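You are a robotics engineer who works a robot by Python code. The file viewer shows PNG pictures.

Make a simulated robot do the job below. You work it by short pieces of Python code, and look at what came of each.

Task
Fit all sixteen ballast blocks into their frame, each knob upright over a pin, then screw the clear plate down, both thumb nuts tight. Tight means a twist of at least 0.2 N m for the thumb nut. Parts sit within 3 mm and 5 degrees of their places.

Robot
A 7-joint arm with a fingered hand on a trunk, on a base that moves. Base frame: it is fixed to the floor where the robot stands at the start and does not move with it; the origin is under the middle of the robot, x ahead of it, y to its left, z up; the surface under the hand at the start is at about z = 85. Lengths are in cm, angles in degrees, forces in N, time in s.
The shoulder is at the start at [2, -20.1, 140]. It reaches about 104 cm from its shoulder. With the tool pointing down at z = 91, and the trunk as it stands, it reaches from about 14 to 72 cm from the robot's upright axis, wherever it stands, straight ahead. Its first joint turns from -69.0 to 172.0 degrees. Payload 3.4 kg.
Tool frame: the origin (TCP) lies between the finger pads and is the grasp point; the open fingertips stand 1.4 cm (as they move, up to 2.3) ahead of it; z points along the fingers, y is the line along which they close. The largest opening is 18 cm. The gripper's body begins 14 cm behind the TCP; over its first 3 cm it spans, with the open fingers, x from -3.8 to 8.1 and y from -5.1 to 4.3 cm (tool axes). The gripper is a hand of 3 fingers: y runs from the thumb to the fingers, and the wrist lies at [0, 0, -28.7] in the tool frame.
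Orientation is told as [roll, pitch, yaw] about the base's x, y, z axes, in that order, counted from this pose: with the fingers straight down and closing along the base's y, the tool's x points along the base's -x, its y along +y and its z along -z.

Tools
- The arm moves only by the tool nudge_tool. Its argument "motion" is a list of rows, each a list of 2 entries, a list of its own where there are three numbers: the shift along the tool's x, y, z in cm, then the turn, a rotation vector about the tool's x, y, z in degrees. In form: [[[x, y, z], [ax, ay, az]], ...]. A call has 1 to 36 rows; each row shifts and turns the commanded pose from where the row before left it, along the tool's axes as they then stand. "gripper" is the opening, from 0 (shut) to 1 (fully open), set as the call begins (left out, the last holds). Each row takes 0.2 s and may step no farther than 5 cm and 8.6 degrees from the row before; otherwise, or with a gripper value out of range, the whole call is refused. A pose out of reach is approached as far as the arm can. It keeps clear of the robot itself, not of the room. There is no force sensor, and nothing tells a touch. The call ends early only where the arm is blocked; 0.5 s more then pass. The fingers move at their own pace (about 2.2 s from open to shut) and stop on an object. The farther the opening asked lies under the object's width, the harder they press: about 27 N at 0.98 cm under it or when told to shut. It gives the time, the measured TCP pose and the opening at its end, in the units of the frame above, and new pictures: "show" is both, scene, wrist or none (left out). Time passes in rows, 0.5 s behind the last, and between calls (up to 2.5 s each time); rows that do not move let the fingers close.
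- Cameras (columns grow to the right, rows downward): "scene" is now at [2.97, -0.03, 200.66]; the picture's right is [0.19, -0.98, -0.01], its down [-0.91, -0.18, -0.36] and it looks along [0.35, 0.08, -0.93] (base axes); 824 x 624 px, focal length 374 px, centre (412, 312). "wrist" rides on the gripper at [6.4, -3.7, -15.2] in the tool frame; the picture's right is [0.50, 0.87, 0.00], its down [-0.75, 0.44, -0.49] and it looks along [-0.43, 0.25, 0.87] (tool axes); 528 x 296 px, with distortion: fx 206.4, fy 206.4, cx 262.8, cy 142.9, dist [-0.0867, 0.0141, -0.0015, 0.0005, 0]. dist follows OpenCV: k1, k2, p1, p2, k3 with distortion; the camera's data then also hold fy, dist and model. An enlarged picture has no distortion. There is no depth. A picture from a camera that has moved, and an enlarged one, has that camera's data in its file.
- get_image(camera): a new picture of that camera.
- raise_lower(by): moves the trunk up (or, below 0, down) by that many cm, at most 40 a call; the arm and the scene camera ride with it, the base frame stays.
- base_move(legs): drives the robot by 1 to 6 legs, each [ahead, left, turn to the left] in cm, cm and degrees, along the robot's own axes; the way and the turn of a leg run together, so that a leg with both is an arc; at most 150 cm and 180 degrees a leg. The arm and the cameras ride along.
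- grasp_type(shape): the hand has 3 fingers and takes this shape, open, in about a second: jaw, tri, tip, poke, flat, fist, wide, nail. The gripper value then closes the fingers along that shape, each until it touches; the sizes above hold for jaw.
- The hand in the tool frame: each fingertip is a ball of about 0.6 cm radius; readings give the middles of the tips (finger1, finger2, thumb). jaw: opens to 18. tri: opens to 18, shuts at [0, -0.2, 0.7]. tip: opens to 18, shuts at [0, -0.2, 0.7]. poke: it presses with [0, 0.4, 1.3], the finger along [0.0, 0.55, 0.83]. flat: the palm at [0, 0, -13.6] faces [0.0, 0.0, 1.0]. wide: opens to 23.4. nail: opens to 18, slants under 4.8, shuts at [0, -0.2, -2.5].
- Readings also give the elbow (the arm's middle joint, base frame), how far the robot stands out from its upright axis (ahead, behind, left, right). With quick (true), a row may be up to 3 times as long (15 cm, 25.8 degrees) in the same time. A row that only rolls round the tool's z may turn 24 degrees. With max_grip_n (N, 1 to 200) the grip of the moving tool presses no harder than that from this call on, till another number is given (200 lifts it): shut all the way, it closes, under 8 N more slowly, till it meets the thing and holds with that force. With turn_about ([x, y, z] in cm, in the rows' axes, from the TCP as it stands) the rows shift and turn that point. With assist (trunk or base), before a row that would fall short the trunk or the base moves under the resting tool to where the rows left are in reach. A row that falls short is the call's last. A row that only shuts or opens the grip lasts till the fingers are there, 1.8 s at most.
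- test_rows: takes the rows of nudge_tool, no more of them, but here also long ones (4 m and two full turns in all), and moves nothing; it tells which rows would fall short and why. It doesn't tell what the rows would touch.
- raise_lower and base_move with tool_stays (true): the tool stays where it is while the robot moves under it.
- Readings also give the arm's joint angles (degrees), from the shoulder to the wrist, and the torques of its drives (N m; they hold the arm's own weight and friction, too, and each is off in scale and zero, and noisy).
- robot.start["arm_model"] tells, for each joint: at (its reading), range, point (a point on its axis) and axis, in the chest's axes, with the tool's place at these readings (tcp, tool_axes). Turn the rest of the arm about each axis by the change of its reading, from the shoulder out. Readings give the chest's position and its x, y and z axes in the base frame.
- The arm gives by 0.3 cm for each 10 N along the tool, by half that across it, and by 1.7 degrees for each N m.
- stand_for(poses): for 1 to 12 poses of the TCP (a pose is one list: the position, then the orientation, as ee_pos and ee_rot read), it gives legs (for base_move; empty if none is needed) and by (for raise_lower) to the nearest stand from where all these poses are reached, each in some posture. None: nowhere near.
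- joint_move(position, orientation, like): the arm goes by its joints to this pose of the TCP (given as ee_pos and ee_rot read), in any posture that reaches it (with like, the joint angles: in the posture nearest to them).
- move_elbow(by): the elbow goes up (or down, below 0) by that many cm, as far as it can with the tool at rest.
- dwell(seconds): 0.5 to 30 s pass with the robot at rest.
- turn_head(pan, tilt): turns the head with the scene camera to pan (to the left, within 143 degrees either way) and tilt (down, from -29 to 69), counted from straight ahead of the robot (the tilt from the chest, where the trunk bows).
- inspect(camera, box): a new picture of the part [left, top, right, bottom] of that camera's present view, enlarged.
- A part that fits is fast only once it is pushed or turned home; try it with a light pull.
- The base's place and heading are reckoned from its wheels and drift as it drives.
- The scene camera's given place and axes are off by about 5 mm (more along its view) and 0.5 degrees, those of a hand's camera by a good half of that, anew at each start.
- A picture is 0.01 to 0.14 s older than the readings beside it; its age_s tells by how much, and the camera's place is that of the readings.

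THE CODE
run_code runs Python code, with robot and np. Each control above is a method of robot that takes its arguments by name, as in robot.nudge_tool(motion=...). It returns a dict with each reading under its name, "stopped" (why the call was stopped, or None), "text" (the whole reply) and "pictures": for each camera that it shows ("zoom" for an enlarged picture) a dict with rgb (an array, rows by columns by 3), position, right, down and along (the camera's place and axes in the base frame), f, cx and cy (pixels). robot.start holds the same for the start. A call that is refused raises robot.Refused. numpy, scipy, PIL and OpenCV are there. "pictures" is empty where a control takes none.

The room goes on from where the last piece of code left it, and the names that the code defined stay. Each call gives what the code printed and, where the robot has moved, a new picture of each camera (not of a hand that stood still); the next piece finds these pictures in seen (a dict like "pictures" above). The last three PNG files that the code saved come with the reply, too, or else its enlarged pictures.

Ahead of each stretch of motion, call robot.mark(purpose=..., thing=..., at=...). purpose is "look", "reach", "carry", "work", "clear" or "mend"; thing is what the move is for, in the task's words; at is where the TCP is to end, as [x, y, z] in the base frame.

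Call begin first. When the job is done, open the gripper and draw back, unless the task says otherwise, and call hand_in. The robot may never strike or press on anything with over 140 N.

Request:
begin()

```text
The code runs in /workdir/runs/start0.
time_s: 0.0
ee_pos: [35.18, -38.92, 119.12]
ee_rot: [0.1, 0.1, 0.1]
opening: 17.97
shape: jaw
fingertips: [[8.28, 4.81, 0.7], [-8.33, 4.84, 0.74], [-0.02, -9.66, 0.64]]
joint angles: [1.7, 120.3, -9.5, 118.1, -65.7, 70.3, 110.8]
joint torques: [8.13, 15.27, 7.58, -3.73, 0.76, -0.04, 0.05]
elbow: [4.65, -53.51, 159.11]
trunk travel left (down, up): [-50.6, 3.7]
robot x, y, heading: [0.48, -0.26, -0.1]
stands out: [44.4, 28.5, 26.5, 62.7]
chest position: [0.29, -0.79, 140.09]
chest axes: [[1.0, 0.0, -0.0023], [0.0, 1.0, 0.0057], [0.0023, -0.0057, 1.0]]
head pan, tilt: [11.2, 68.8]
at 0 s; pictures: scene, wrist
```

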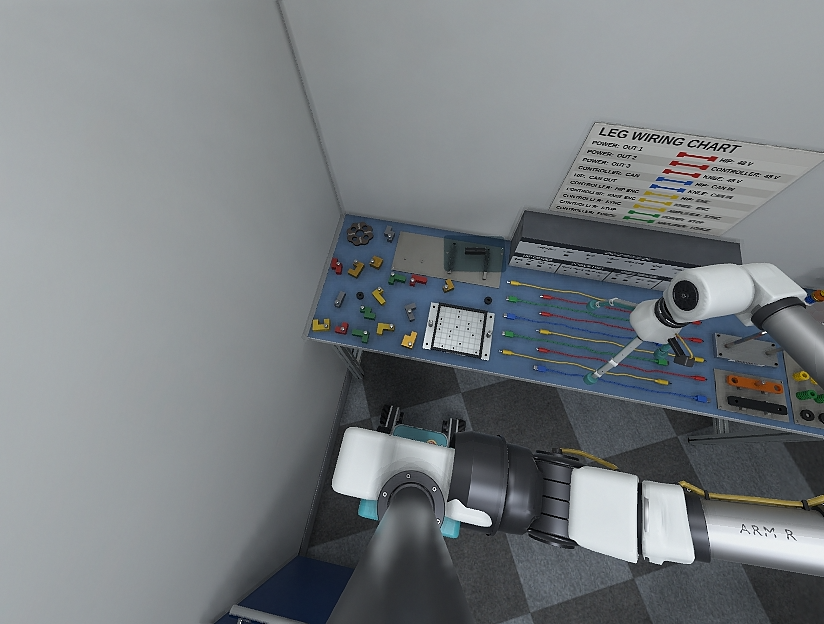

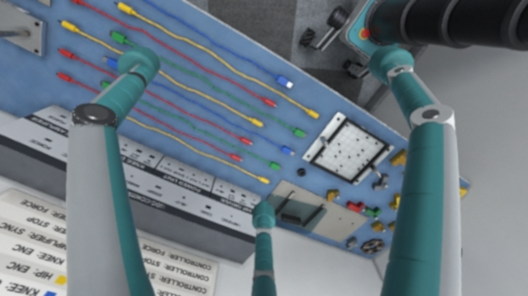

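```python
from PIL import Image
import json
print(robot.start.keys())
print(robot.start["arm_model"])
for k,v in robot.start["pictures"].items():
    print(k,{a:b for a,b in v.items() if a!='rgb'})
Z={}
def zoom(cam,box,name):
    r=robot.inspect(camera=cam,box=box)
    p=r["pictures"]["zoom"]
    Z[name]=p
    Image.fromarray(p["rgb"]).save(name+".png")
    print(name,p["rgb"].shape,{a:b for a,b in p.items() if a!='rgb'})
    return p
zoom("scene",[295,205,525,385],"z0")
zoom("scene",[410,285,510,375],"z1")
zoom("scene",[380,215,515,315],"z2")
```

```text
dict_keys(['stopped', 'text', 'time_s', 'ee_pos', 'ee_rot', 'opening', 'shape', 'fingertips', 'joint angles', 'joint torques', 'elbow', 'trunk travel left (down, up)', 'robot x, y, heading', 'stands out', 'chest position', 'chest axes', 'head pan, tilt', 'pictures', 'arm_model'])
{'at': [1.66, 120.27, -9.52, 118.06, -65.75, 70.28, 110.78], 'range': [[-66.0, 170.0], [-23.0, 147.0], [-147.0, 147.0], [2.0, 144.0], [-164.0, 164.0], [-115.0, 115.0], [-172.0, 172.0]], 'point': [[1.81, -11.81, 0.13], [1.81, -19.3, 0.17], [1.63, -29.24, 6.04], [4.4, -52.7, 19.38], [15.86, -51.5, 16.81], [34.79, -37.31, 8.56], [34.8, -37.37, 3.06]], 'axis': [[0.0, -1.0, 0.0057], [-0.9995, -0.0002, -0.0303], [-0.0153, -0.8608, 0.5087], [0.1396, 0.502, 0.8536], [0.8809, 0.3308, -0.3386], [-0.355, 0.9348, -0.0105], [0.0026, -0.0102, -0.9999]], 'slides': [False, False, False, False, False, False, False], 'tcp': [34.86, -37.6, -20.16], 'tool_axes': [[-1.0, -0.0002, -0.0026], [-0.0002, 0.9999, -0.0102], [0.0026, -0.0102, -0.9999]]}
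scene {'position': array([ 2.9700e+00, -3.0000e-02,  2.0066e+02]), 'right': array([ 0.1942, -0.9809, -0.0058]), 'down': array([-0.9148, -0.179 , -0.3621]), 'along': array([ 0.3542,  0.0757, -0.9321]), 'f': 373.7, 'cx': 412.0, 'cy': 312.0, 'age_s': 0.041}
wrist {'position': array([ 28.78, -42.53, 134.6 ]), 'right': array([-0.5006,  0.8657,  0.0031]), 'down': array([0.7539, 0.4342, 0.493 ]), 'along': array([ 0.4255,  0.2491, -0.87  ]), 'f': 206.4, 'cx': 262.8, 'cy': 142.9, 'fy': 206.4, 'dist': array([-0.0867,  0.0141, -0.0015,  0.0005,  0.    ]), 'model': 'radial', 'age_s': 0.036}
z0 (624, 824, 3) {'position': array([ 2.9700e+00, -3.0000e-02,  2.0066e+02]), 'right': array([ 0.1942, -0.9809, -0.0058]), 'down': array([-0.9148, -0.179 , -0.3621]), 'along': array([ 0.3542,  0.0757, -0.9321]), 'f': 1295.3, 'cx': 418.9, 'cy': 370.9, 'age_s': 0.041}
z1 (624, 824, 3) {'position': array([ 2.9700e+00, -3.0000e-02,  2.0066e+02]), 'right': array([ 0.1942, -0.9809, -0.0058]), 'down': array([-0.9148, -0.179 , -0.3621]), 'along': array([ 0.3542,  0.0757, -0.9321]), 'f': 2590.7, 'cx': 79.2, 'cy': 187.2, 'age_s': 0.041}
z2 (624, 824, 3) {'position': array([ 2.9700e+00, -3.0000e-02,  2.0066e+02]), 'right': array([ 0.1942, -0.9809, -0.0058]), 'down': array([-0.9148, -0.179 , -0.3621]), 'along': array([ 0.3542,  0.0757, -0.9321]), 'f': 2280.7, 'cx': 195.3, 'cy': 598.9, 'age_s': 0.041}
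at 0 s; pictures: z0.png, z1.png, z2.png
```

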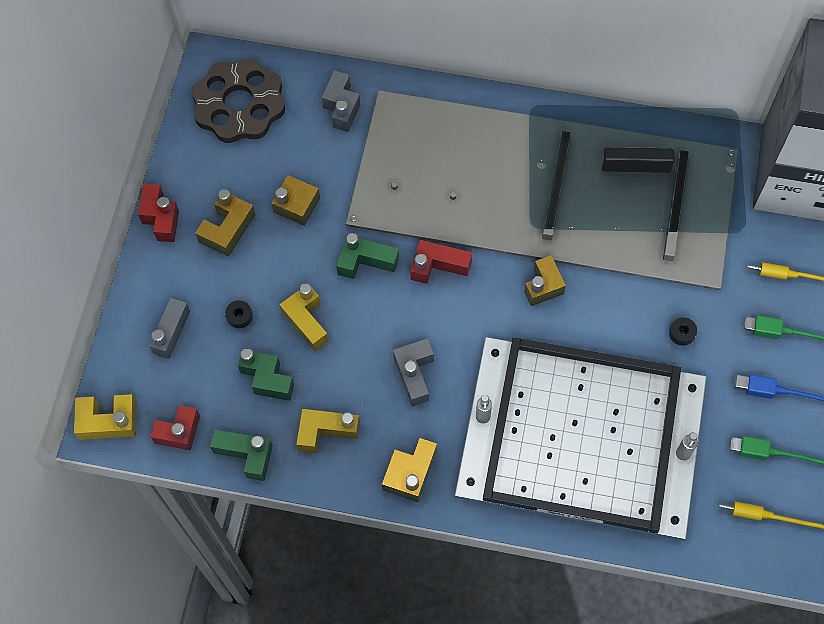

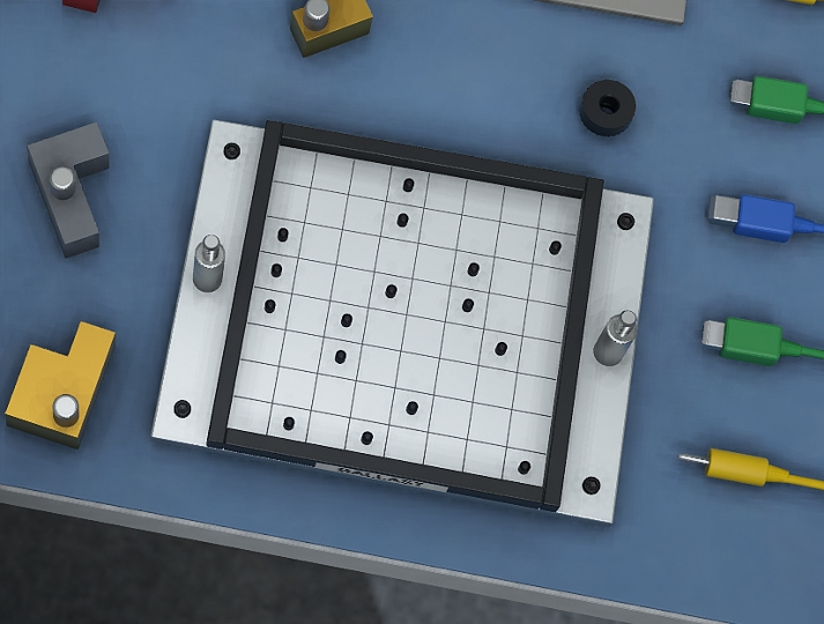

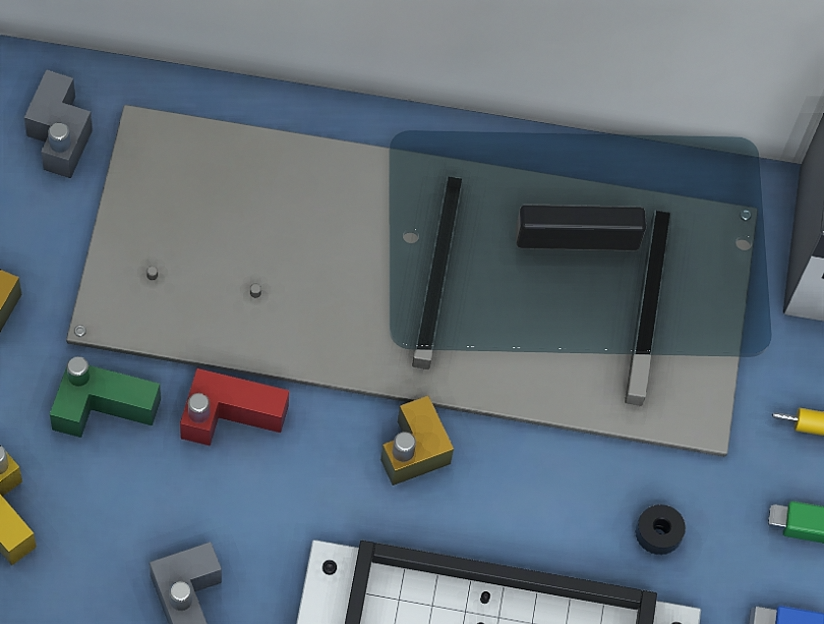

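```python
import cv2
def ray(p,u,v):
    if 'dist' in p and p.get('dist') is not None:
        K=np.array([[p['f'],0,p['cx']],[0,p.get('fy',p['f']),p['cy']],[0,0,1]])
        xy=cv2.undistortPoints(np.array([[[u,v]]],float),K,np.array(p['dist'],float))[0,0]
        x,y=xy
    else:
        x=(u-p['cx'])/p['f'];y=(v-p['cy'])/p['f']
    d=np.array(p['along'])+x*np.array(p['right'])+y*np.array(p['down'])
    return d/np.linalg.norm(d)
def onz(p,u,v,z):
    d=ray(p,u,v);o=np.array(p['position'])
    return o+d*(z-o[2])/d[2]
def proj(p,P):
    P=np.asarray(P,float)
    d=P-np.array(p['position'])
    x=d@np.array(p['right']);y=d@np.array(p['down']);z=d@np.array(p['along'])
    x=x/z;y=y/z
    if 'dist' in p and p.get('dist') is not None:
        k1,k2,p1,p2,k3=p['dist'];r2=x*x+y*y
        k=1+k1*r2+k2*r2**2+k3*r2**3
        x,y=x*k+2*p1*x*y+p2*(r2+2*x*x),y*k+p1*(r2+2*y*y)+2*p2*x*y
    return np.stack([p['cx']+p['f']*x,p['cy']+p.get('fy',p['f'])*y],-1)
def ortho(p,xr,yr,z,s=20,grid=None):
    # up = +x, left = +y
    xs=xr[1]-np.arange(int((xr[1]-xr[0])*s))/s
    ys=yr[1]-np.arange(int((yr[1]-yr[0])*s))/s
    Y,X=np.meshgrid(ys,xs)
    uv=proj(p,np.stack([X,Y,np.full_like(X,z)],-1)).astype(np.float32)
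    im=cv2.remap(p['rgb'],uv[...,0],uv[...,1],cv2.INTER_CUBIC)
    if grid:
        im=im.copy()
        for x in np.arange(np.ceil(xr[0]/grid)*grid,xr[1],grid):
            r=int(round((xr[1]-x)*s));cv2.line(im,(0,r),(12,r),(255,255,255),1);cv2.putText(im,f"{x:g}",(14,r+4),0,0.4,(255,255,255),1)
        for y in np.arange(np.ceil(yr[0]/grid)*grid,yr[1],grid):
            c=int(round((yr[1]-y)*s));cv2.line(im,(c,0),(c,12),(255,255,255),1);cv2.putText(im,f"{y:g}",(c-8,24),0,0.4,(255,255,255),1)
    return im
def save(im,n): Image.fromarray(im).save(n+".png")
zoom("scene",[300,285,432,360],"z3")
zoom("scene",[315,215,440,310],"z4")
save(ortho(Z['z0'],(25,75),(-22,45),85,16,5),"o0")
```

```text
z3 (624, 824, 3) {'position': array([ 2.9700e+00, -3.0000e-02,  2.0066e+02]), 'right': array([ 0.1942, -0.9809, -0.0058]), 'down': array([-0.9148, -0.179 , -0.3621]), 'along': array([ 0.3542,  0.0757, -0.9321]), 'f': 2332.5, 'cx': 699.2, 'cy': 246.5, 'age_s': 0.041}
z4 (624, 824, 3) {'position': array([ 2.9700e+00, -3.0000e-02,  2.0066e+02]), 'right': array([ 0.1942, -0.9809, -0.0058]), 'down': array([-0.9148, -0.179 , -0.3621]), 'along': array([ 0.3542,  0.0757, -0.9321]), 'f': 2454.3, 'cx': 638.6, 'cy': 637.1, 'age_s': 0.041}
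at 0 s; pictures: z3.png, z4.png, o0.png
```

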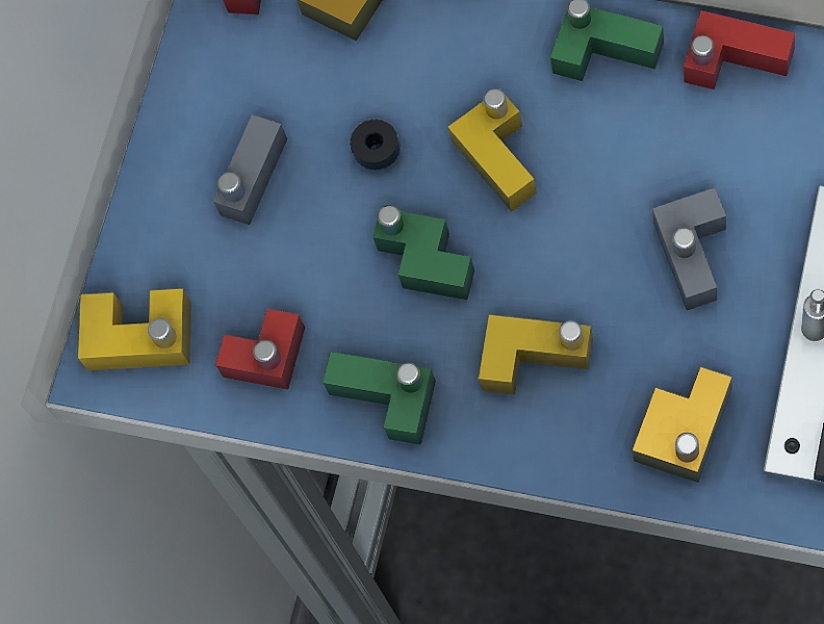

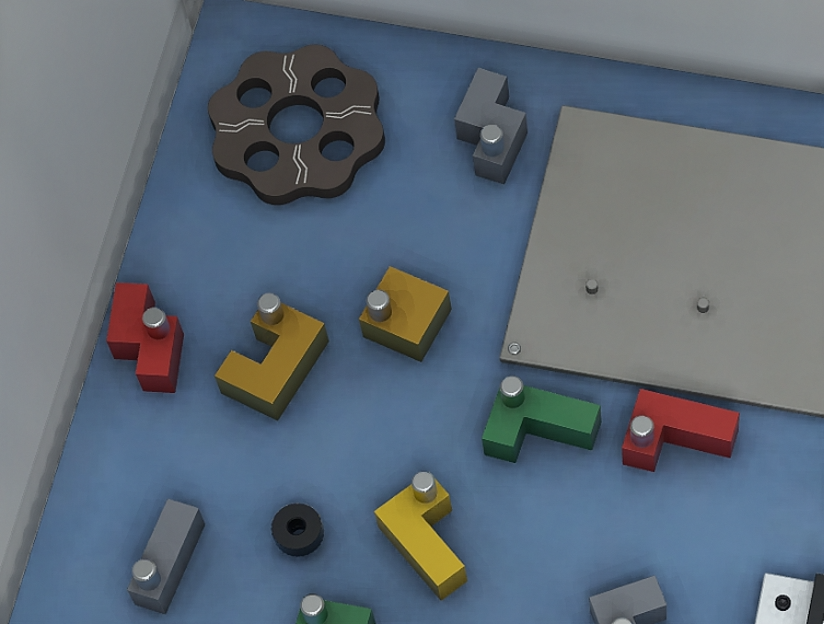

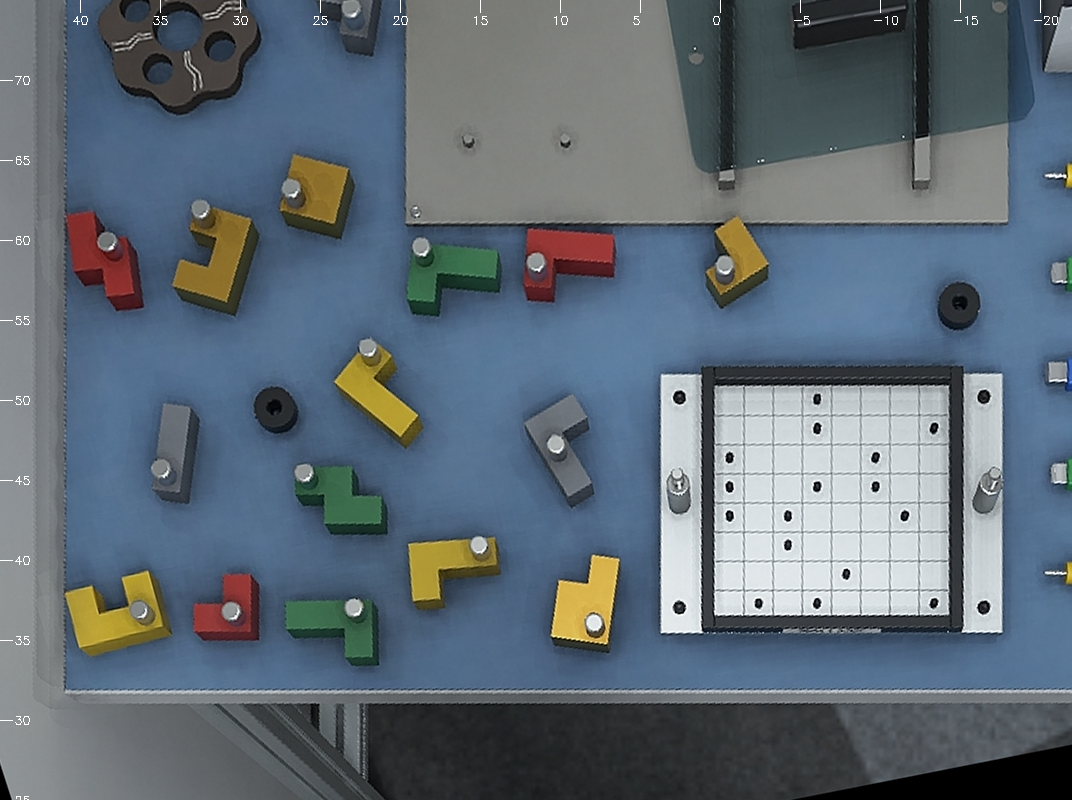

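```python
import time
save(ortho(Z['z3'],(30,55),(2,42),86.5,30,5),"o1")
save(ortho(Z['z4'],(50,80),(2,42),86.5,30,5),"o2")
save(ortho(Z['z1'],(32,62),(-22,8),85.5,32,5),"o3")
```

```text
at 0 s; pictures: o1.png, o2.png, o3.png
```

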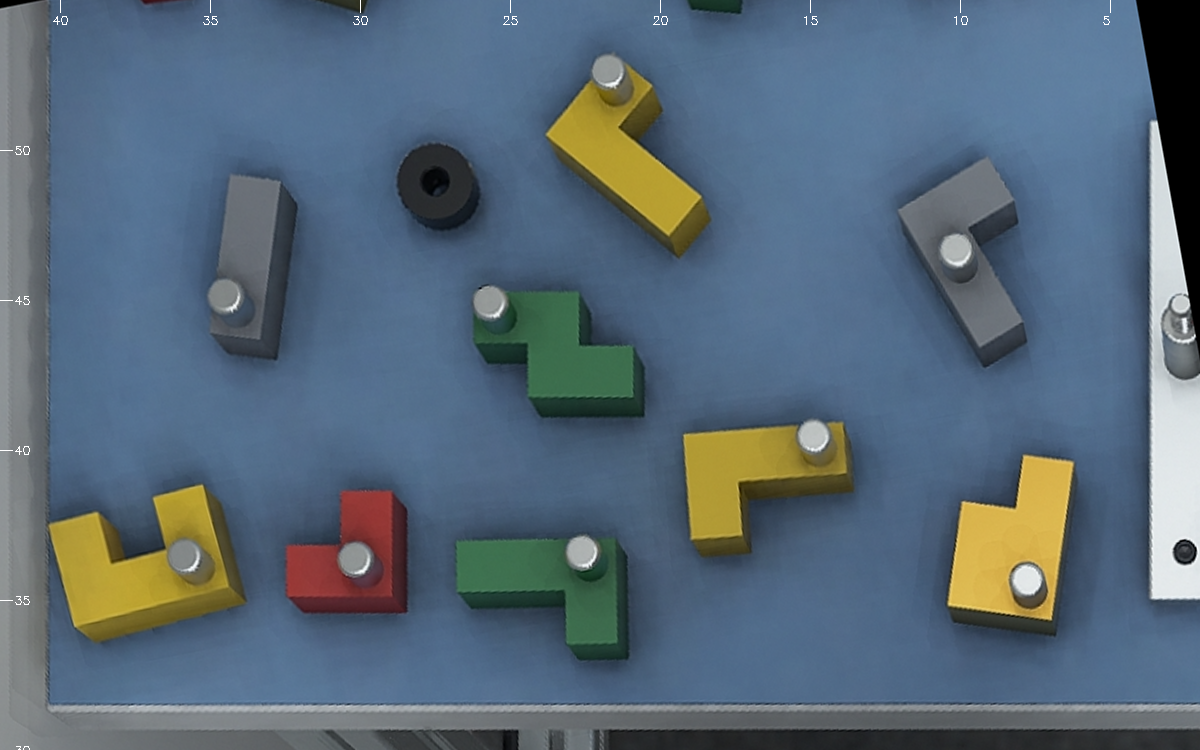

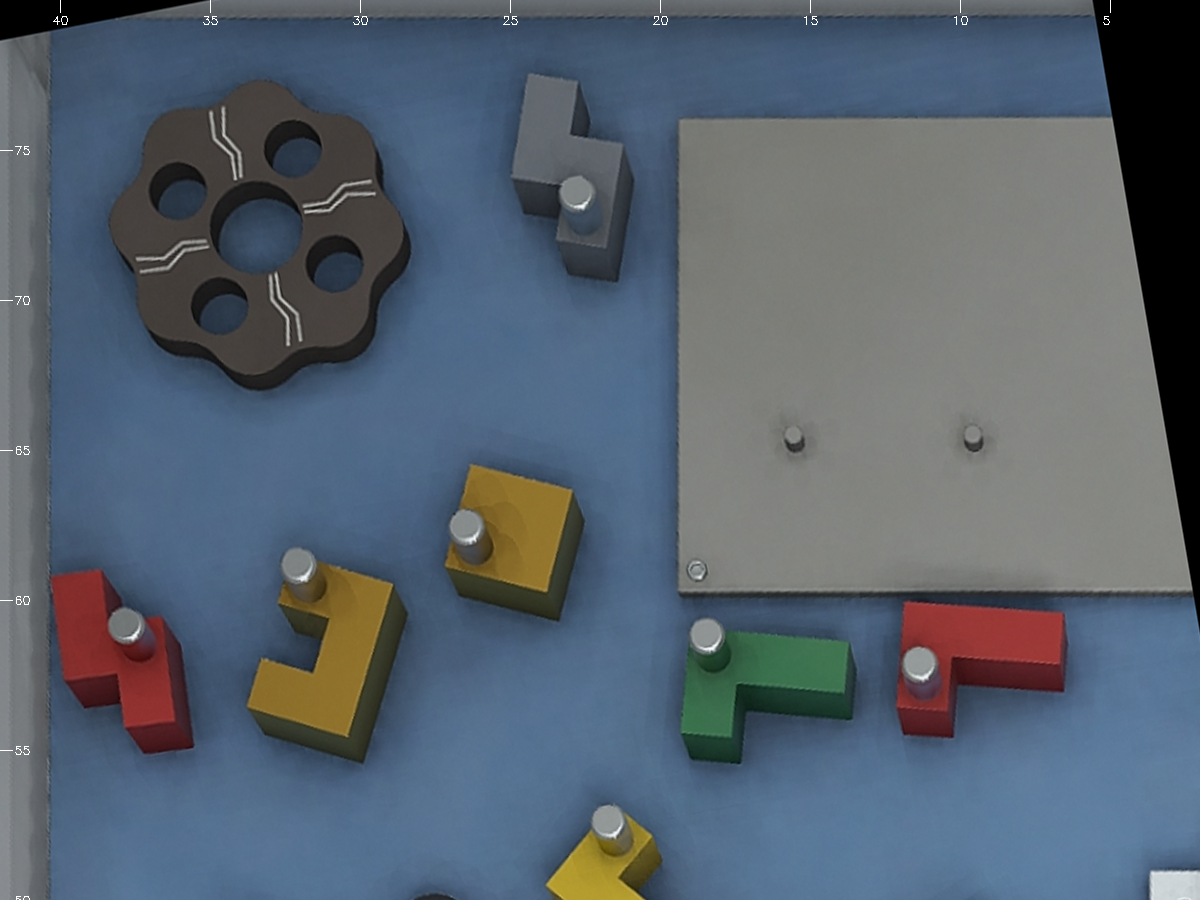

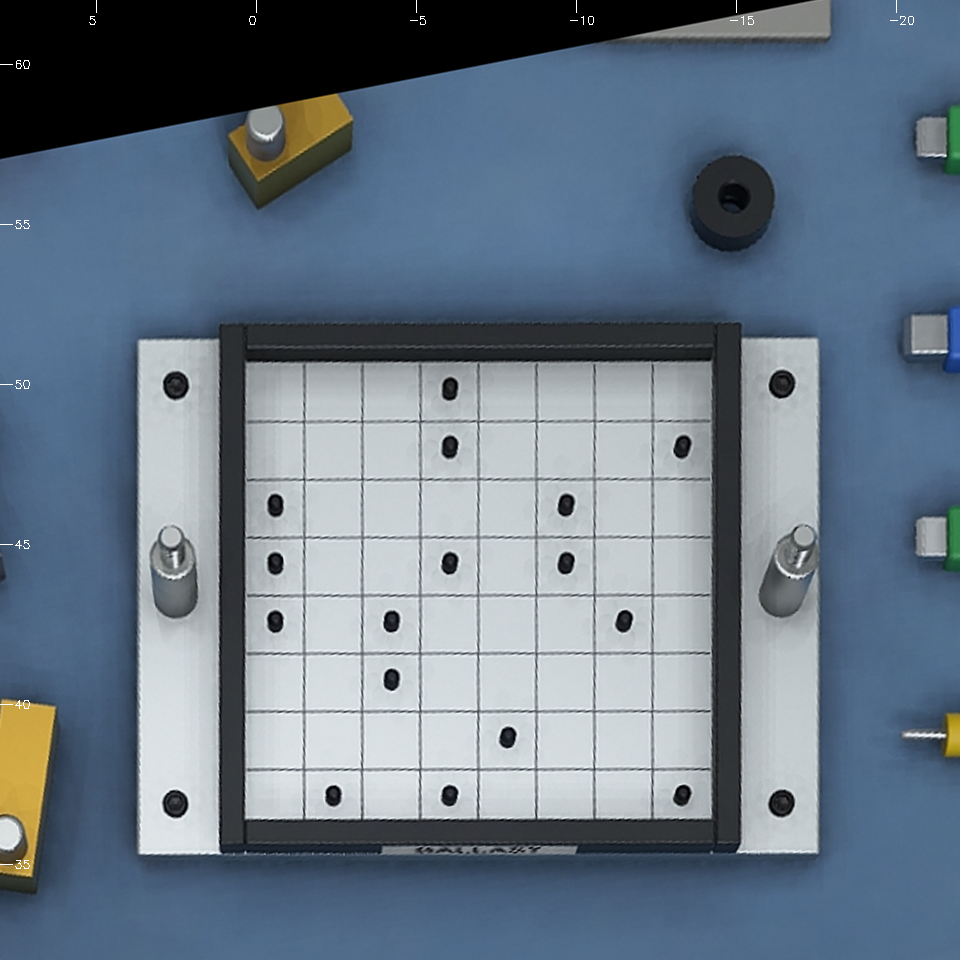

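```python
shapes={
'redS':[(0,0),(1,0),(0,-1),(-1,-1)],
'goldU':[(0,0),(0,1),(1,1),(2,1),(2,0)],
'goldO':[(0,0),(0,1),(-1,0),(-1,1)],
'greyS':[(0,0),(-1,0),(-1,-1),(-2,-1)],
'greenL1':[(0,0),(0,1),(0,2),(1,0)],
'redL':[(0,0),(-1,0),(-1,1),(-1,2)],
'goldV':[(0,0),(0,1),(-1,1)],
'greyI':[(0,0),(-1,0),(-2,0)],
'yelL1':[(0,0),(1,0),(1,1),(1,2)],
'greenZ':[(0,0),(0,1),(1,1),(1,2)],
'greyL':[(0,0),(1,0),(-1,0),(-1,1)],
'yelU':[(0,0),(-1,0),(0,-1),(0,-2),(-1,-2)],
'redV':[(0,0),(-1,0),(0,-1)],
'greenL2':[(0,0),(0,-1),(0,-2),(1,0)],
'yelL2':[(0,0),(0,-1),(0,-2),(1,-2)],
'yelP':[(0,0),(0,-1),(-1,0),(-1,-1),(-2,0)]}
pins=[(0,3),(1,3),(1,7),(2,0),(2,5),(3,0),(3,3),(3,5),(4,0),(4,2),(4,6),(5,2),(6,4),(7,1),(7,3),(7,7)]
def rot(c,k):
    for _ in range(k%4): c=[(-b,a) for a,b in c]   # CCW seen from above
    return c
pl=[]
for n,c in shapes.items():
    for k in range(4):
        for p in pins:
            cc=[(p[0]+a,p[1]+b) for a,b in rot(c,k)]
            if all(0<=a<8 and 0<=b<8 for a,b in cc) and sum(q in pins for q in cc)==1:
                pl.append((n,k,p,frozenset(cc)))
sols=[]
def rec(used,cov,cur):
    if len(cur)==16: sols.append(list(cur));return
    cand=[q for q in pl if q[0] not in used and not(q[3]&cov)]
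    best=None
    for a in range(8):
        for b in range(8):
            if (a,b) in cov: continue
            l=[q for q in cand if (a,b) in q[3]]
            if best is None or len(l)<len(best): best=l
    for q in best: rec(used|{q[0]},cov|q[3],cur+[q])
rec(frozenset(),frozenset(),[])
print(len(sols))
for s in sols:
    g=[['']*8 for _ in range(8)]
    for n,k,p,cc in s:
        for a,b in cc: g[a][b]=n+('*' if (a,b)==p else '')
    for r in g: print(' '.join(f"{x:9s}" for x in r))
    print([(n,k,p) for n,k,p,cc in s])
zoom("scene",[425,265,470,305],"z5")
```

```text
1
yelU      yelU      greyL     greyL*    greyL     yelL1     yelL1     yelL1    
yelU      yelP      yelP      yelP*     greyL     redS      redS      yelL1*   
yelU*     yelU      yelP      yelP      redS      redS*     greyS     greyS    
greyI*    greyI     greyI     greenZ*   greenZ    greyS*    greyS     goldV    
redV*     redV      redL*     redL      greenZ    greenZ    goldV*    goldV    
redV      greenL1   greenL1*  redL      goldU     goldU     goldU     greenL2  
goldO     goldO     greenL1   redL      goldU*    yelL2     goldU     greenL2  
goldO     goldO*    greenL1   yelL2*    yelL2     yelL2     greenL2   greenL2* 
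[('yelU', 3, (2, 0)), ('yelP', 1, (1, 3)), ('greyL', 3, (0, 3)), ('greyI', 3, (3, 0)), ('yelL1', 2, (1, 7)), ('redS', 3, (2, 5)), ('greyS', 3, (3, 5)), ('goldV', 0, (4, 6)), ('greenZ', 0, (3, 3)), ('redL', 3, (4, 2)), ('yelL2', 2, (7, 3)), ('goldU', 1, (6, 4)), ('greenL2', 3, (7, 7)), ('goldO', 1, (7, 1)), ('redV', 2, (4, 0)), ('greenL1', 3, (5, 2))]
z5 (624, 824, 3) {'position': array([ 2.9700e+00, -3.0000e-02,  2.0066e+02]), 'right': array([ 0.1942, -0.9809, -0.0058]), 'down': array([-0.9148, -0.179 , -0.3621]), 'along': array([ 0.3542,  0.0757, -0.9321]), 'f': 5829.1, 'cx': -141.8, 'cy': 733.2, 'age_s': 0.041}
at 0 s; pictures: z5.png
```

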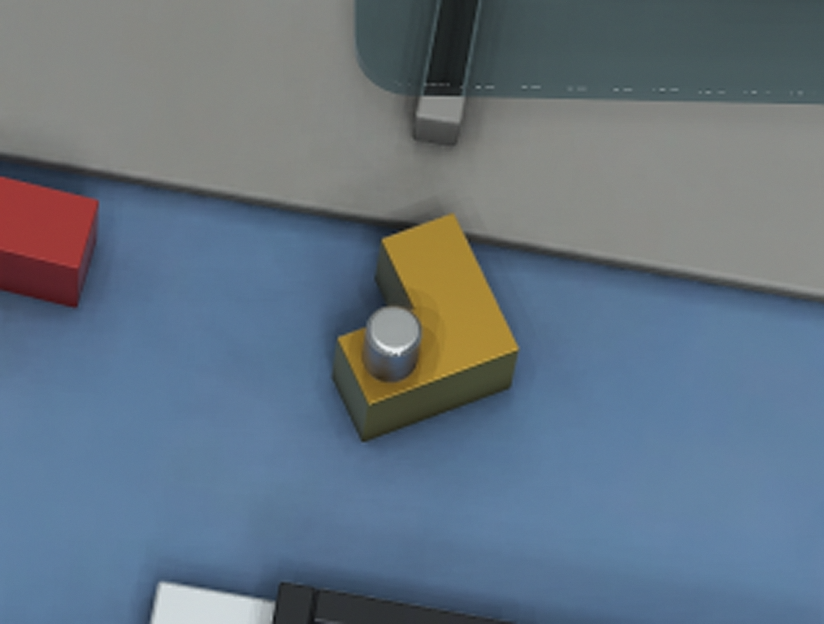

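```python
S0=robot.start["pictures"]["scene"]
zoom("scene",[570,260,740,390],"z6")
zoom("scene",[280,340,520,580],"z7")
zoom("scene",[300,170,400,250],"z8")
for uv in [(300,556),(345,395)]: print(onz(S0,*uv,0))
for uv in [(279,0),(343,208),(310,105)]:
    print(ray(S0,*uv))
```

```text
z6 (624, 824, 3) {'position': array([ 2.9700e+00, -3.0000e-02,  2.0066e+02]), 'right': array([ 0.1942, -0.9809, -0.0058]), 'down': array([-0.9148, -0.179 , -0.3621]), 'along': array([ 0.3542,  0.0757, -0.9321]), 'f': 1793.6, 'cx': -754.4, 'cy': 249.6, 'age_s': 0.041}
z7 (624, 824, 3) {'position': array([ 2.9700e+00, -3.0000e-02,  2.0066e+02]), 'right': array([ 0.1942, -0.9809, -0.0058]), 'down': array([-0.9148, -0.179 , -0.3621]), 'along': array([ 0.3542,  0.0757, -0.9321]), 'f': 971.5, 'cx': 443.2, 'cy': -72.8, 'age_s': 0.041}
z8 (624, 824, 3) {'position': array([ 2.9700e+00, -3.0000e-02,  2.0066e+02]), 'right': array([ 0.1942, -0.9809, -0.0058]), 'down': array([-0.9148, -0.179 , -0.3621]), 'along': array([ 0.3542,  0.0757, -0.9321]), 'f': 2914.5, 'cx': 895.6, 'cy': 1107.6, 'age_s': 0.041}
[-4.88470772e+01  4.34468088e+01 -2.84217094e-14]
[26.02239409 41.98872221  0.        ]
[ 0.77663036  0.42520954 -0.46480332]
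[ 0.54341025  0.29083002 -0.78747902]
[ 0.68739072  0.37655777 -0.62104609]
at 0 s; pictures: z6.png, z7.png, z8.png
```

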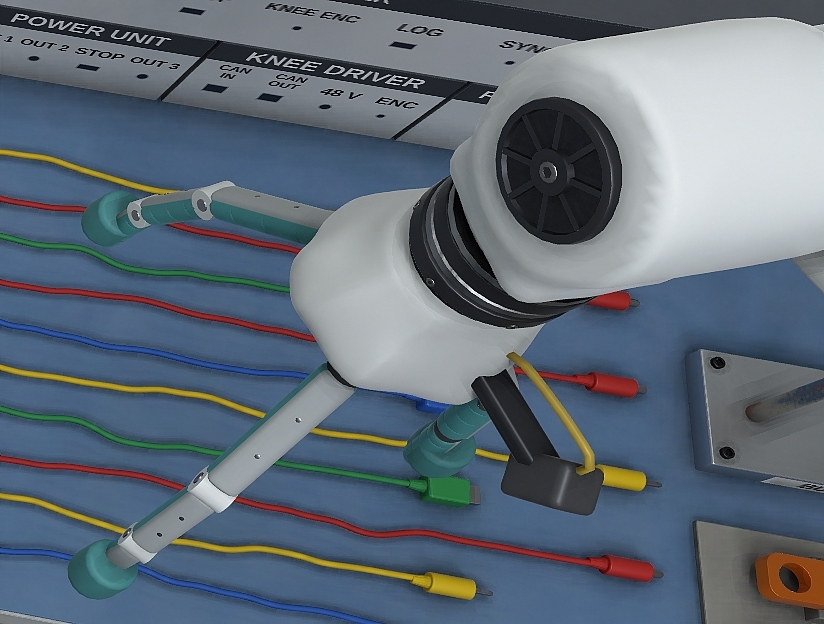

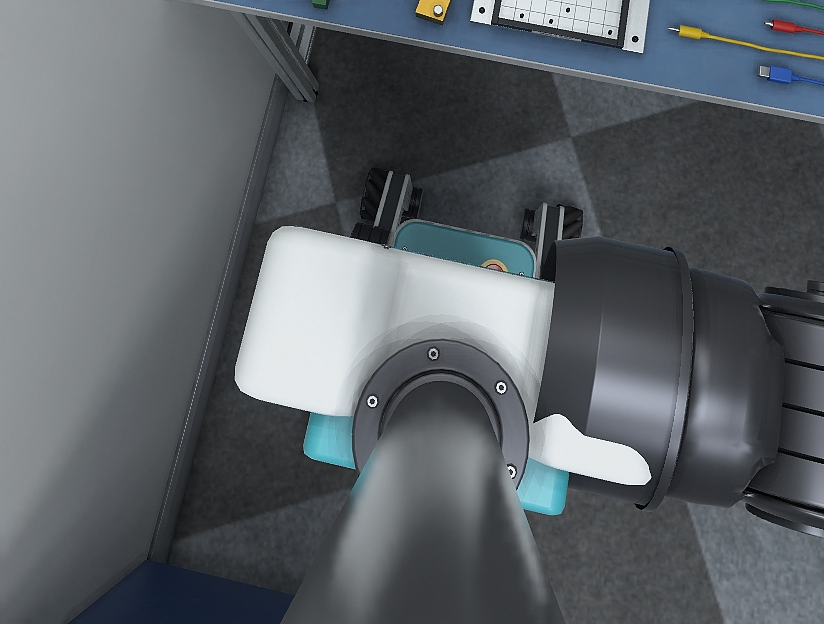

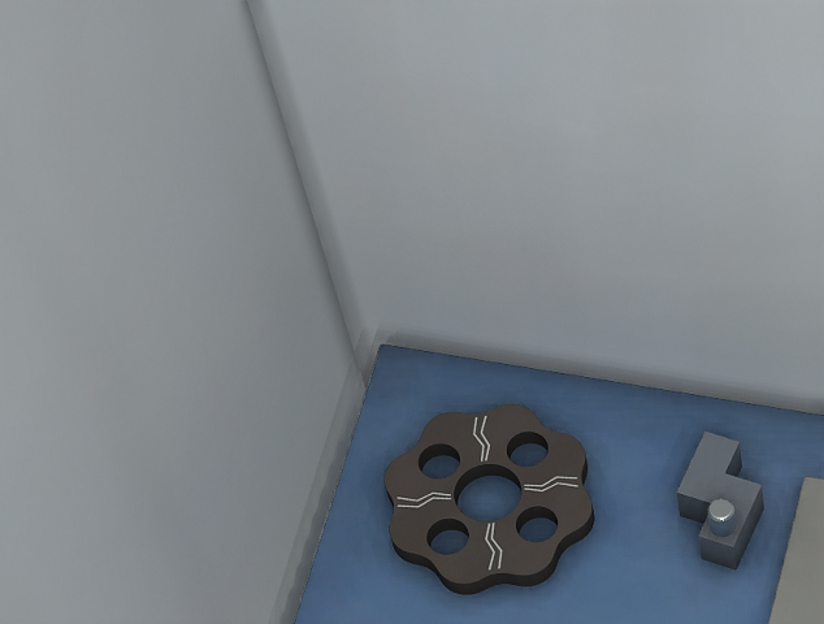

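```python
for uv in [(169,562),(288,92),(228,330)]: print(onz(Z['z7'],*uv,0))
for uv in [(147,558),(277,73)]: print(onz(Z['z7'],*uv,8),onz(Z['z7'],*uv,10))
for uv in [(247,0),(364,388)]:
    d=ray(Z['z8'],*uv);print(d[1]/d[0])
print(onz(Z['z8'],381,345,85))
print('leg',onz(Z['z7'],316,100,0),'wheel',onz(Z['z7'],372,168,6),onz(Z['z7'],582,208,6))
print('body',onz(Z['z7'],400,220,60),onz(Z['z7'],400,220,100),'chest',onz(Z['z7'],272,227,148))
from scipy.spatial.transform import Rotation as Rot
R0=np.diag([-1.,1,-1])
def Rof(rpy): return Rot.from_euler('xyz',rpy,degrees=True).as_matrix()@R0
def rpyof(R): return Rot.from_matrix(R@R0.T).as_euler('xyz',degrees=True)
AM=robot.start['arm_model']
def fk(q,full=False):
    R=np.eye(3);t=np.zeros(3);pts=[];axs=[]
    for i in range(7):
        a=np.array(AM['axis'][i]);a/=np.linalg.norm(a);p=np.array(AM['point'][i])
        pts.append(R@p+t);axs.append(R@a)
        Ri=Rot.from_rotvec(a*np.radians(q[i]-AM['at'][i])).as_matrix()
        t=R@(p-Ri@p)+t;R=R@Ri
    P=R@np.array(AM['tcp'])+t;RR=R@np.array(AM['tool_axes']).T
    return (P,RR,np.array(pts),np.array(axs)) if full else (P,RR)
st=robot.start
CA=np.array(st['chest axes']).T
P,R=fk(st['joint angles']);print(CA@P+st['chest position'],rpyof(CA@R),st['ee_pos'],st['ee_rot'])
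poses=[[72.6,22.6,89,0,0,0],[58,37.4,89,0,0,0],[36,35.6,89,0,0,0],[37,-13.3,89,0,0,0],[73,-8,90,0,0,0],[43,-16.5,91,0,0,0]]
print(robot.stand_for(poses=poses)['text'])
```

```text
[-48.32906691  40.47630312   0.        ]
[36.93110361 40.81307758  0.        ]
[-9.67331981 40.58024354  0.        ]
[-46.45675401  42.70936355   8.        ] [-45.94365576  42.26568698  10.        ]
[38.88152517 42.32492319  8.        ] [38.50872827 41.8852375  10.        ]
0.5496484390371933
0.5486325784083786
[80.31478254 40.86785485 85.        ]
leg [36.43357319 34.68980532  0.        ] wheel [24.5473167  19.64155261  6.        ] [ 25.02034242 -21.82642956   6.        ]
body [12.40879906  8.80290846 60.        ] [  9.72465316   6.29106189 100.        ] chest [  4.87249796   9.73211052 148.        ]
[ 35.08822638 -38.23934502 119.67441252] [-0.24558583 -0.01932479  0.01820184] [35.18, -38.92, 119.12] [0.1, 0.1, 0.1]
legs: [[7.5, 15.0, 0.0]]
by: -40.0
at 0 s; pictures: scene, wrist
```

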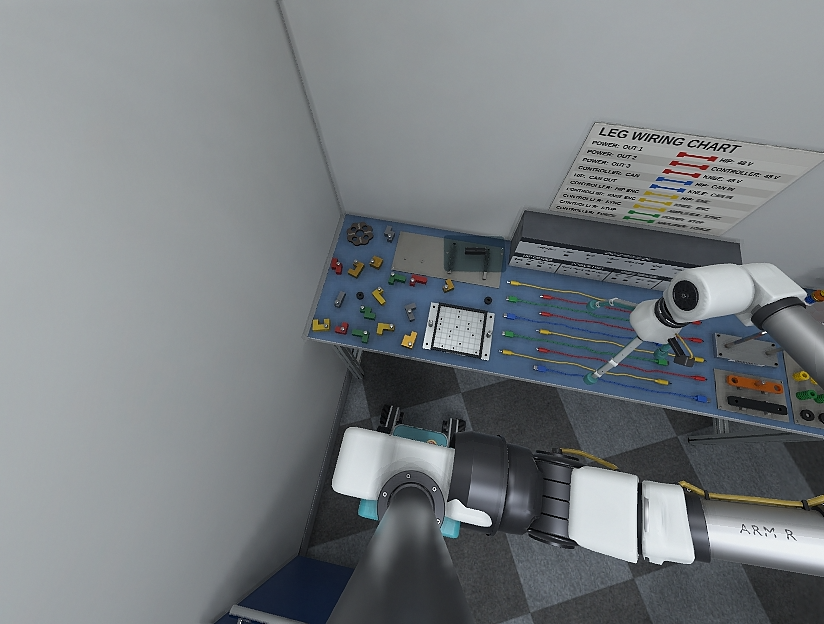

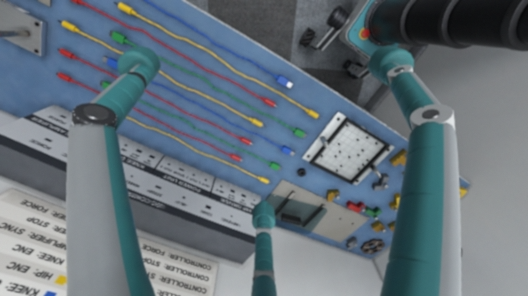

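```python
def tipsw(r):
    R=Rof(r['ee_rot']);return np.array(r['ee_pos'])+np.array(r['fingertips'])@R.T
def drawtips(p,r,name,rad=0.6):
    im=p['rgb'].copy()
    for T in tipsw(r):
        uv=proj(p,T);d=(T-p['position'])@p['along']
        cv2.circle(im,tuple(int(x) for x in uv),int(rad*p['f']/d),(255,0,0),1)
    save(im,name)
drawtips(zoom("wrist",[330,20,450,130],"w0"),st,"w0")
drawtips(zoom("wrist",[215,180,325,296],"w1"),st,"w1")
drawtips(zoom("wrist",[70,30,190,140],"w2"),st,"w2")
```

```text
w0 (296, 528, 3) {'position': array([ 28.78, -42.53, 134.6 ]), 'right': array([-0.5006,  0.8657,  0.0031]), 'down': array([0.7539, 0.4342, 0.493 ]), 'along': array([ 0.4255,  0.2491, -0.87  ]), 'f': 501.8, 'cx': -68.8, 'cy': 327.6, 'age_s': 0.036}
w1 (296, 528, 3) {'position': array([ 28.78, -42.53, 134.6 ]), 'right': array([-0.5006,  0.8657,  0.0031]), 'down': array([0.7539, 0.4342, 0.493 ]), 'along': array([ 0.4255,  0.2491, -0.87  ]), 'f': 487.4, 'cx': 245.9, 'cy': -87.9, 'age_s': 0.036}
w2 (296, 528, 3) {'position': array([ 28.78, -42.53, 134.6 ]), 'right': array([-0.5006,  0.8657,  0.0031]), 'down': array([0.7539, 0.4342, 0.493 ]), 'along': array([ 0.4255,  0.2491, -0.87  ]), 'f': 503.8, 'cx': 613.7, 'cy': 303.0, 'age_s': 0.036}
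at 0 s; pictures: w0.png, w1.png, w2.png
```

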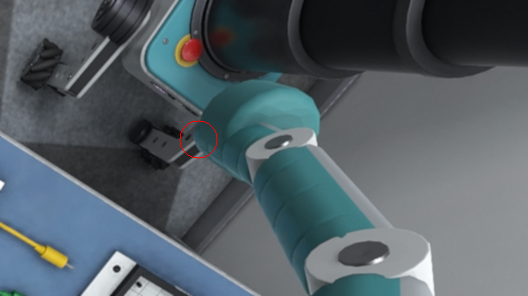

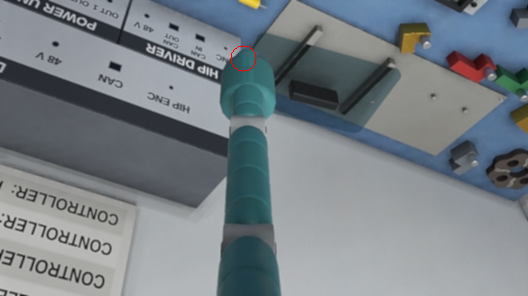

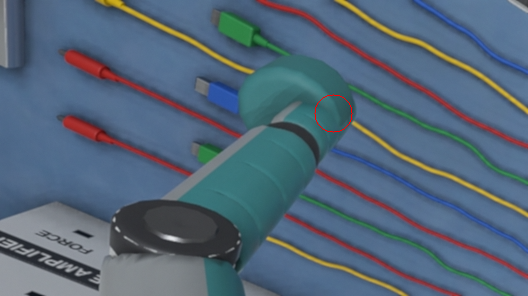

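```python
def tri(obs):
    A=np.zeros((3,3));b=np.zeros(3)
    for p,u,v in obs:
        d=ray(p,u,v);M=np.eye(3)-np.outer(d,d);A+=M;b+=M@np.array(p['position'])
    X=np.linalg.solve(A,b)
    res=[np.linalg.norm(np.cross(ray(p,u,v),X-p['position'])) for p,u,v in obs]
    return X,np.round(res,2)
Rs=Rof(st['ee_rot']);Ps=np.array(st['ee_pos'])
for n,o in [('f1',[(Z['z6'],102,570),(Z['w0'],258,125)]),('f2',[(Z['z6'],110,217),(Z['w1'],247,90)]),('th',[(Z['z6'],438,447),(Z['w2'],297,98)])]:
    X,res=tri(o);print(n,Rs.T@(X-Ps),res)
drawtips(zoom("scene",[575,350,625,395],"z9"),st,"z9")
drawtips(zoom("scene",[580,285,630,325],"z10"),st,"z10")
drawtips(zoom("scene",[640,330,690,375],"z11"),st,"z11")
```

```text
f1 [ 9.27423887  4.85107729 -1.20014111] [0.16 0.16]
f2 [-7.97962721  4.81354359 -1.27510855] [0.03 0.03]
th [ 1.41605811 -9.07480324 -3.0376169 ] [0.03 0.03]
z9 (624, 824, 3) {'position': array([ 2.9700e+00, -3.0000e-02,  2.0066e+02]), 'right': array([ 0.1942, -0.9809, -0.0058]), 'down': array([-0.9148, -0.179 , -0.3621]), 'along': array([ 0.3542,  0.0757, -0.9321]), 'f': 5181.4, 'cx': -2194.9, 'cy': -526.9, 'age_s': 0.041}
z10 (624, 824, 3) {'position': array([ 2.9700e+00, -3.0000e-02,  2.0066e+02]), 'right': array([ 0.1942, -0.9809, -0.0058]), 'down': array([-0.9148, -0.179 , -0.3621]), 'along': array([ 0.3542,  0.0757, -0.9321]), 'f': 5829.1, 'cx': -2598.8, 'cy': 421.2, 'age_s': 0.041}
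z11 (624, 824, 3) {'position': array([ 2.9700e+00, -3.0000e-02,  2.0066e+02]), 'right': array([ 0.1942, -0.9809, -0.0058]), 'down': array([-0.9148, -0.179 , -0.3621]), 'along': array([ 0.3542,  0.0757, -0.9321]), 'f': 5181.4, 'cx': -3096.3, 'cy': -249.6, 'age_s': 0.041}
at 0 s; pictures: z9.png, z10.png, z11.png
```

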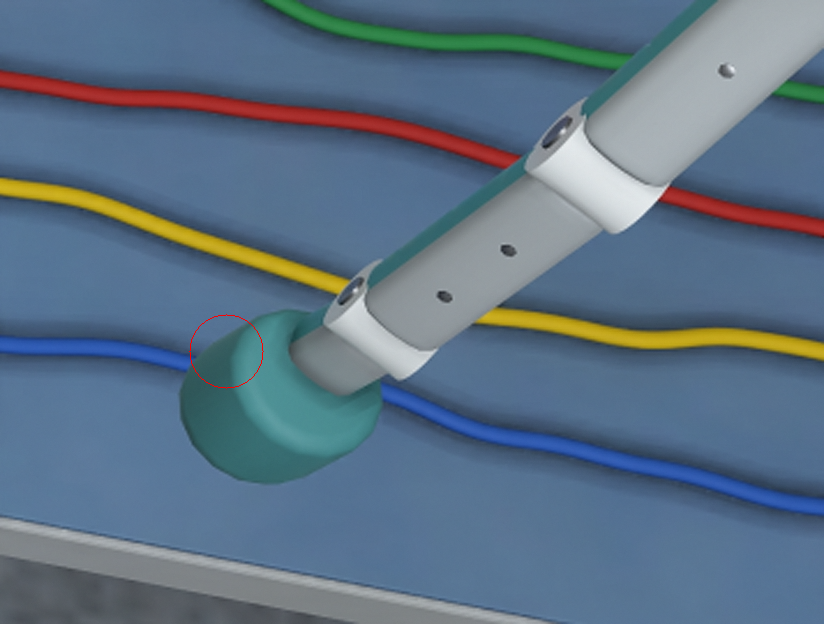

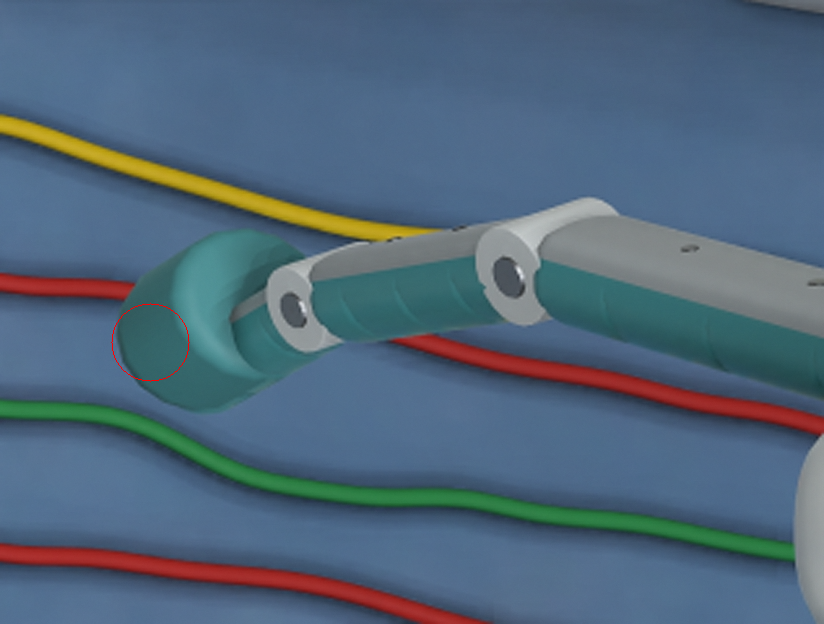

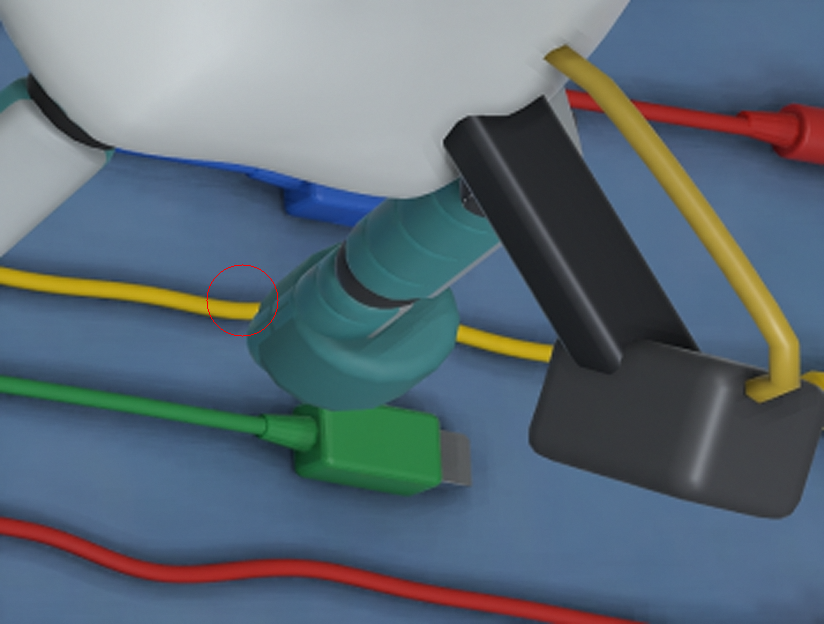

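```python
def rows_between(P0,Ra,P1,Rb,n=1):
    rows=[];rv=Rot.from_matrix(Ra.T@Rb).as_rotvec();R=Ra.copy()
    for i in range(n):
        rows.append([list(map(float,R.T@((np.array(P1)-P0)/n))),list(map(float,np.degrees(rv)/n))])
        R=R@Rot.from_rotvec(rv/n).as_matrix()
    return rows
def test_path(pts,shift=(0,0,0),P0=None,Ra=None):
    P=Ps.copy() if P0 is None else P0;R=Rs.copy() if Ra is None else Ra;rows=[]
    for p,rpy in pts:
        p=np.array(p,float)-shift;Rb=Rof(rpy)
        rows+=rows_between(P,R,p,Rb,2);P=p;R=Rb
    return robot.test_rows(motion=rows)
for sh in [(14,5,0),(14,5,-8)]:
  print(sh)
  for tgt in [([72.6,22.6,89],[0,0,100]),([58,37.4,89],[0,0,100]),([36,35.6,89],[0,0,100]),([37,-13.3,89],[0,0,100]),([73,-8,90],[0,0,100])]:
    r=test_path([([44,-7,98],[0,0,60]),tgt],np.array(sh))
    print(tgt,r['text'][:300])
```

```text
(14, 5, 0)
([72.6, 22.6, 89], [0, 0, 100]) would fall short: row 2, 3, 4 (row 2: joint 1, 2 at its end (1 is at the shoulder); short by 1.2 cm and 2.0 degrees; another posture of the arm reaches the last pose; with assist the robot looks for a place from which the rows are in reach)
fingertips at the last pose, as now bent (base frame): [[55
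([58, 37.4, 89], [0, 0, 100]) would fall short: row 2, 3, 4 (row 2: joint 1, 2 at its end (1 is at the shoulder); short by 1.2 cm and 2.0 degrees; the last pose is in reach with the trunk moved by -5.0 cm; with assist the robot looks for a place from which the rows are in reach)
fingertips at the last pose, as now bent (base fra
([36, 35.6, 89], [0, 0, 100]) would fall short: row 2, 3, 4 (row 2: joint 1, 2 at its end (1 is at the shoulder); short by 1.2 cm and 2.0 degrees; another posture of the arm reaches the last pose; with assist the robot looks for a place from which the rows are in reach)
fingertips at the last pose, as now bent (base frame): [[18
([37, -13.3, 89], [0, 0, 100]) would fall short: row 2, 3, 4 (row 2: joint 1, 2 at its end (1 is at the shoulder); short by 1.2 cm and 2.0 degrees; another posture of the arm reaches the last pose; with assist the robot looks for a place from which the rows are in reach)
fingertips at the last pose, as now bent (base frame): [[19
([73, -8, 90], [0, 0, 100]) would fall short: row 2, 3, 4 (row 2: joint 1, 2 at its end (1 is at the shoulder); short by 1.2 cm and 2.0 degrees; another posture of the arm reaches the last pose; with assist the robot looks for a place from which the rows are in reach)
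fingertips at the last pose, as now bent (base frame): [[55
(14, 5, -8)
([72.6, 22.6, 89], [0, 0, 100]) would fall short: row 3, 4 (row 3: joint 1, 2 at its end (1 is at the shoulder); short by 15.7 cm and 15.0 degrees; another posture of the arm reaches the last pose; with assist the robot looks for a place from which the rows are in reach)
fingertips at the last pose, as now bent (base frame): [[55.
([58, 37.4, 89], [0, 0, 100]) would fall short: row 3, 4 (row 3: joint 1, 2 at its end (1 is at the shoulder); short by 19.5 cm and 16.0 degrees; another posture of the arm reaches the last pose; with assist the robot looks for a place from which the rows are in reach)
fingertips at the last pose, as now bent (base frame): [[40.
([36, 35.6, 89], [0, 0, 100]) would fall short: row 3, 4 (row 3: joint 1, 2 at its end (1 is at the shoulder); short by 18.3 cm and 17.0 degrees; another posture of the arm reaches the last pose; with assist the robot looks for a place from which the rows are in reach)
fingertips at the last pose, as now bent (base frame): [[18.
([37, -13.3, 89], [0, 0, 100]) every row is in reach
fingertips at the last pose, as now bent (base frame): [[19.7, -27.2, 96.4], [16.8, -10.9, 96.4], [32.4, -16.6, 96.5]]
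([73, -8, 90], [0, 0, 100]) would fall short: row 4 (row 4: joint 1, 2 at its end (1 is at the shoulder); short by 14.2 cm and 19.0 degrees; another posture of the arm reaches the last pose; with assist the robot looks for a place from which the rows are in reach)
fingertips at the last pose, as now bent (base frame): [[55.7,
at 0 s; pictures: scene, wrist
```

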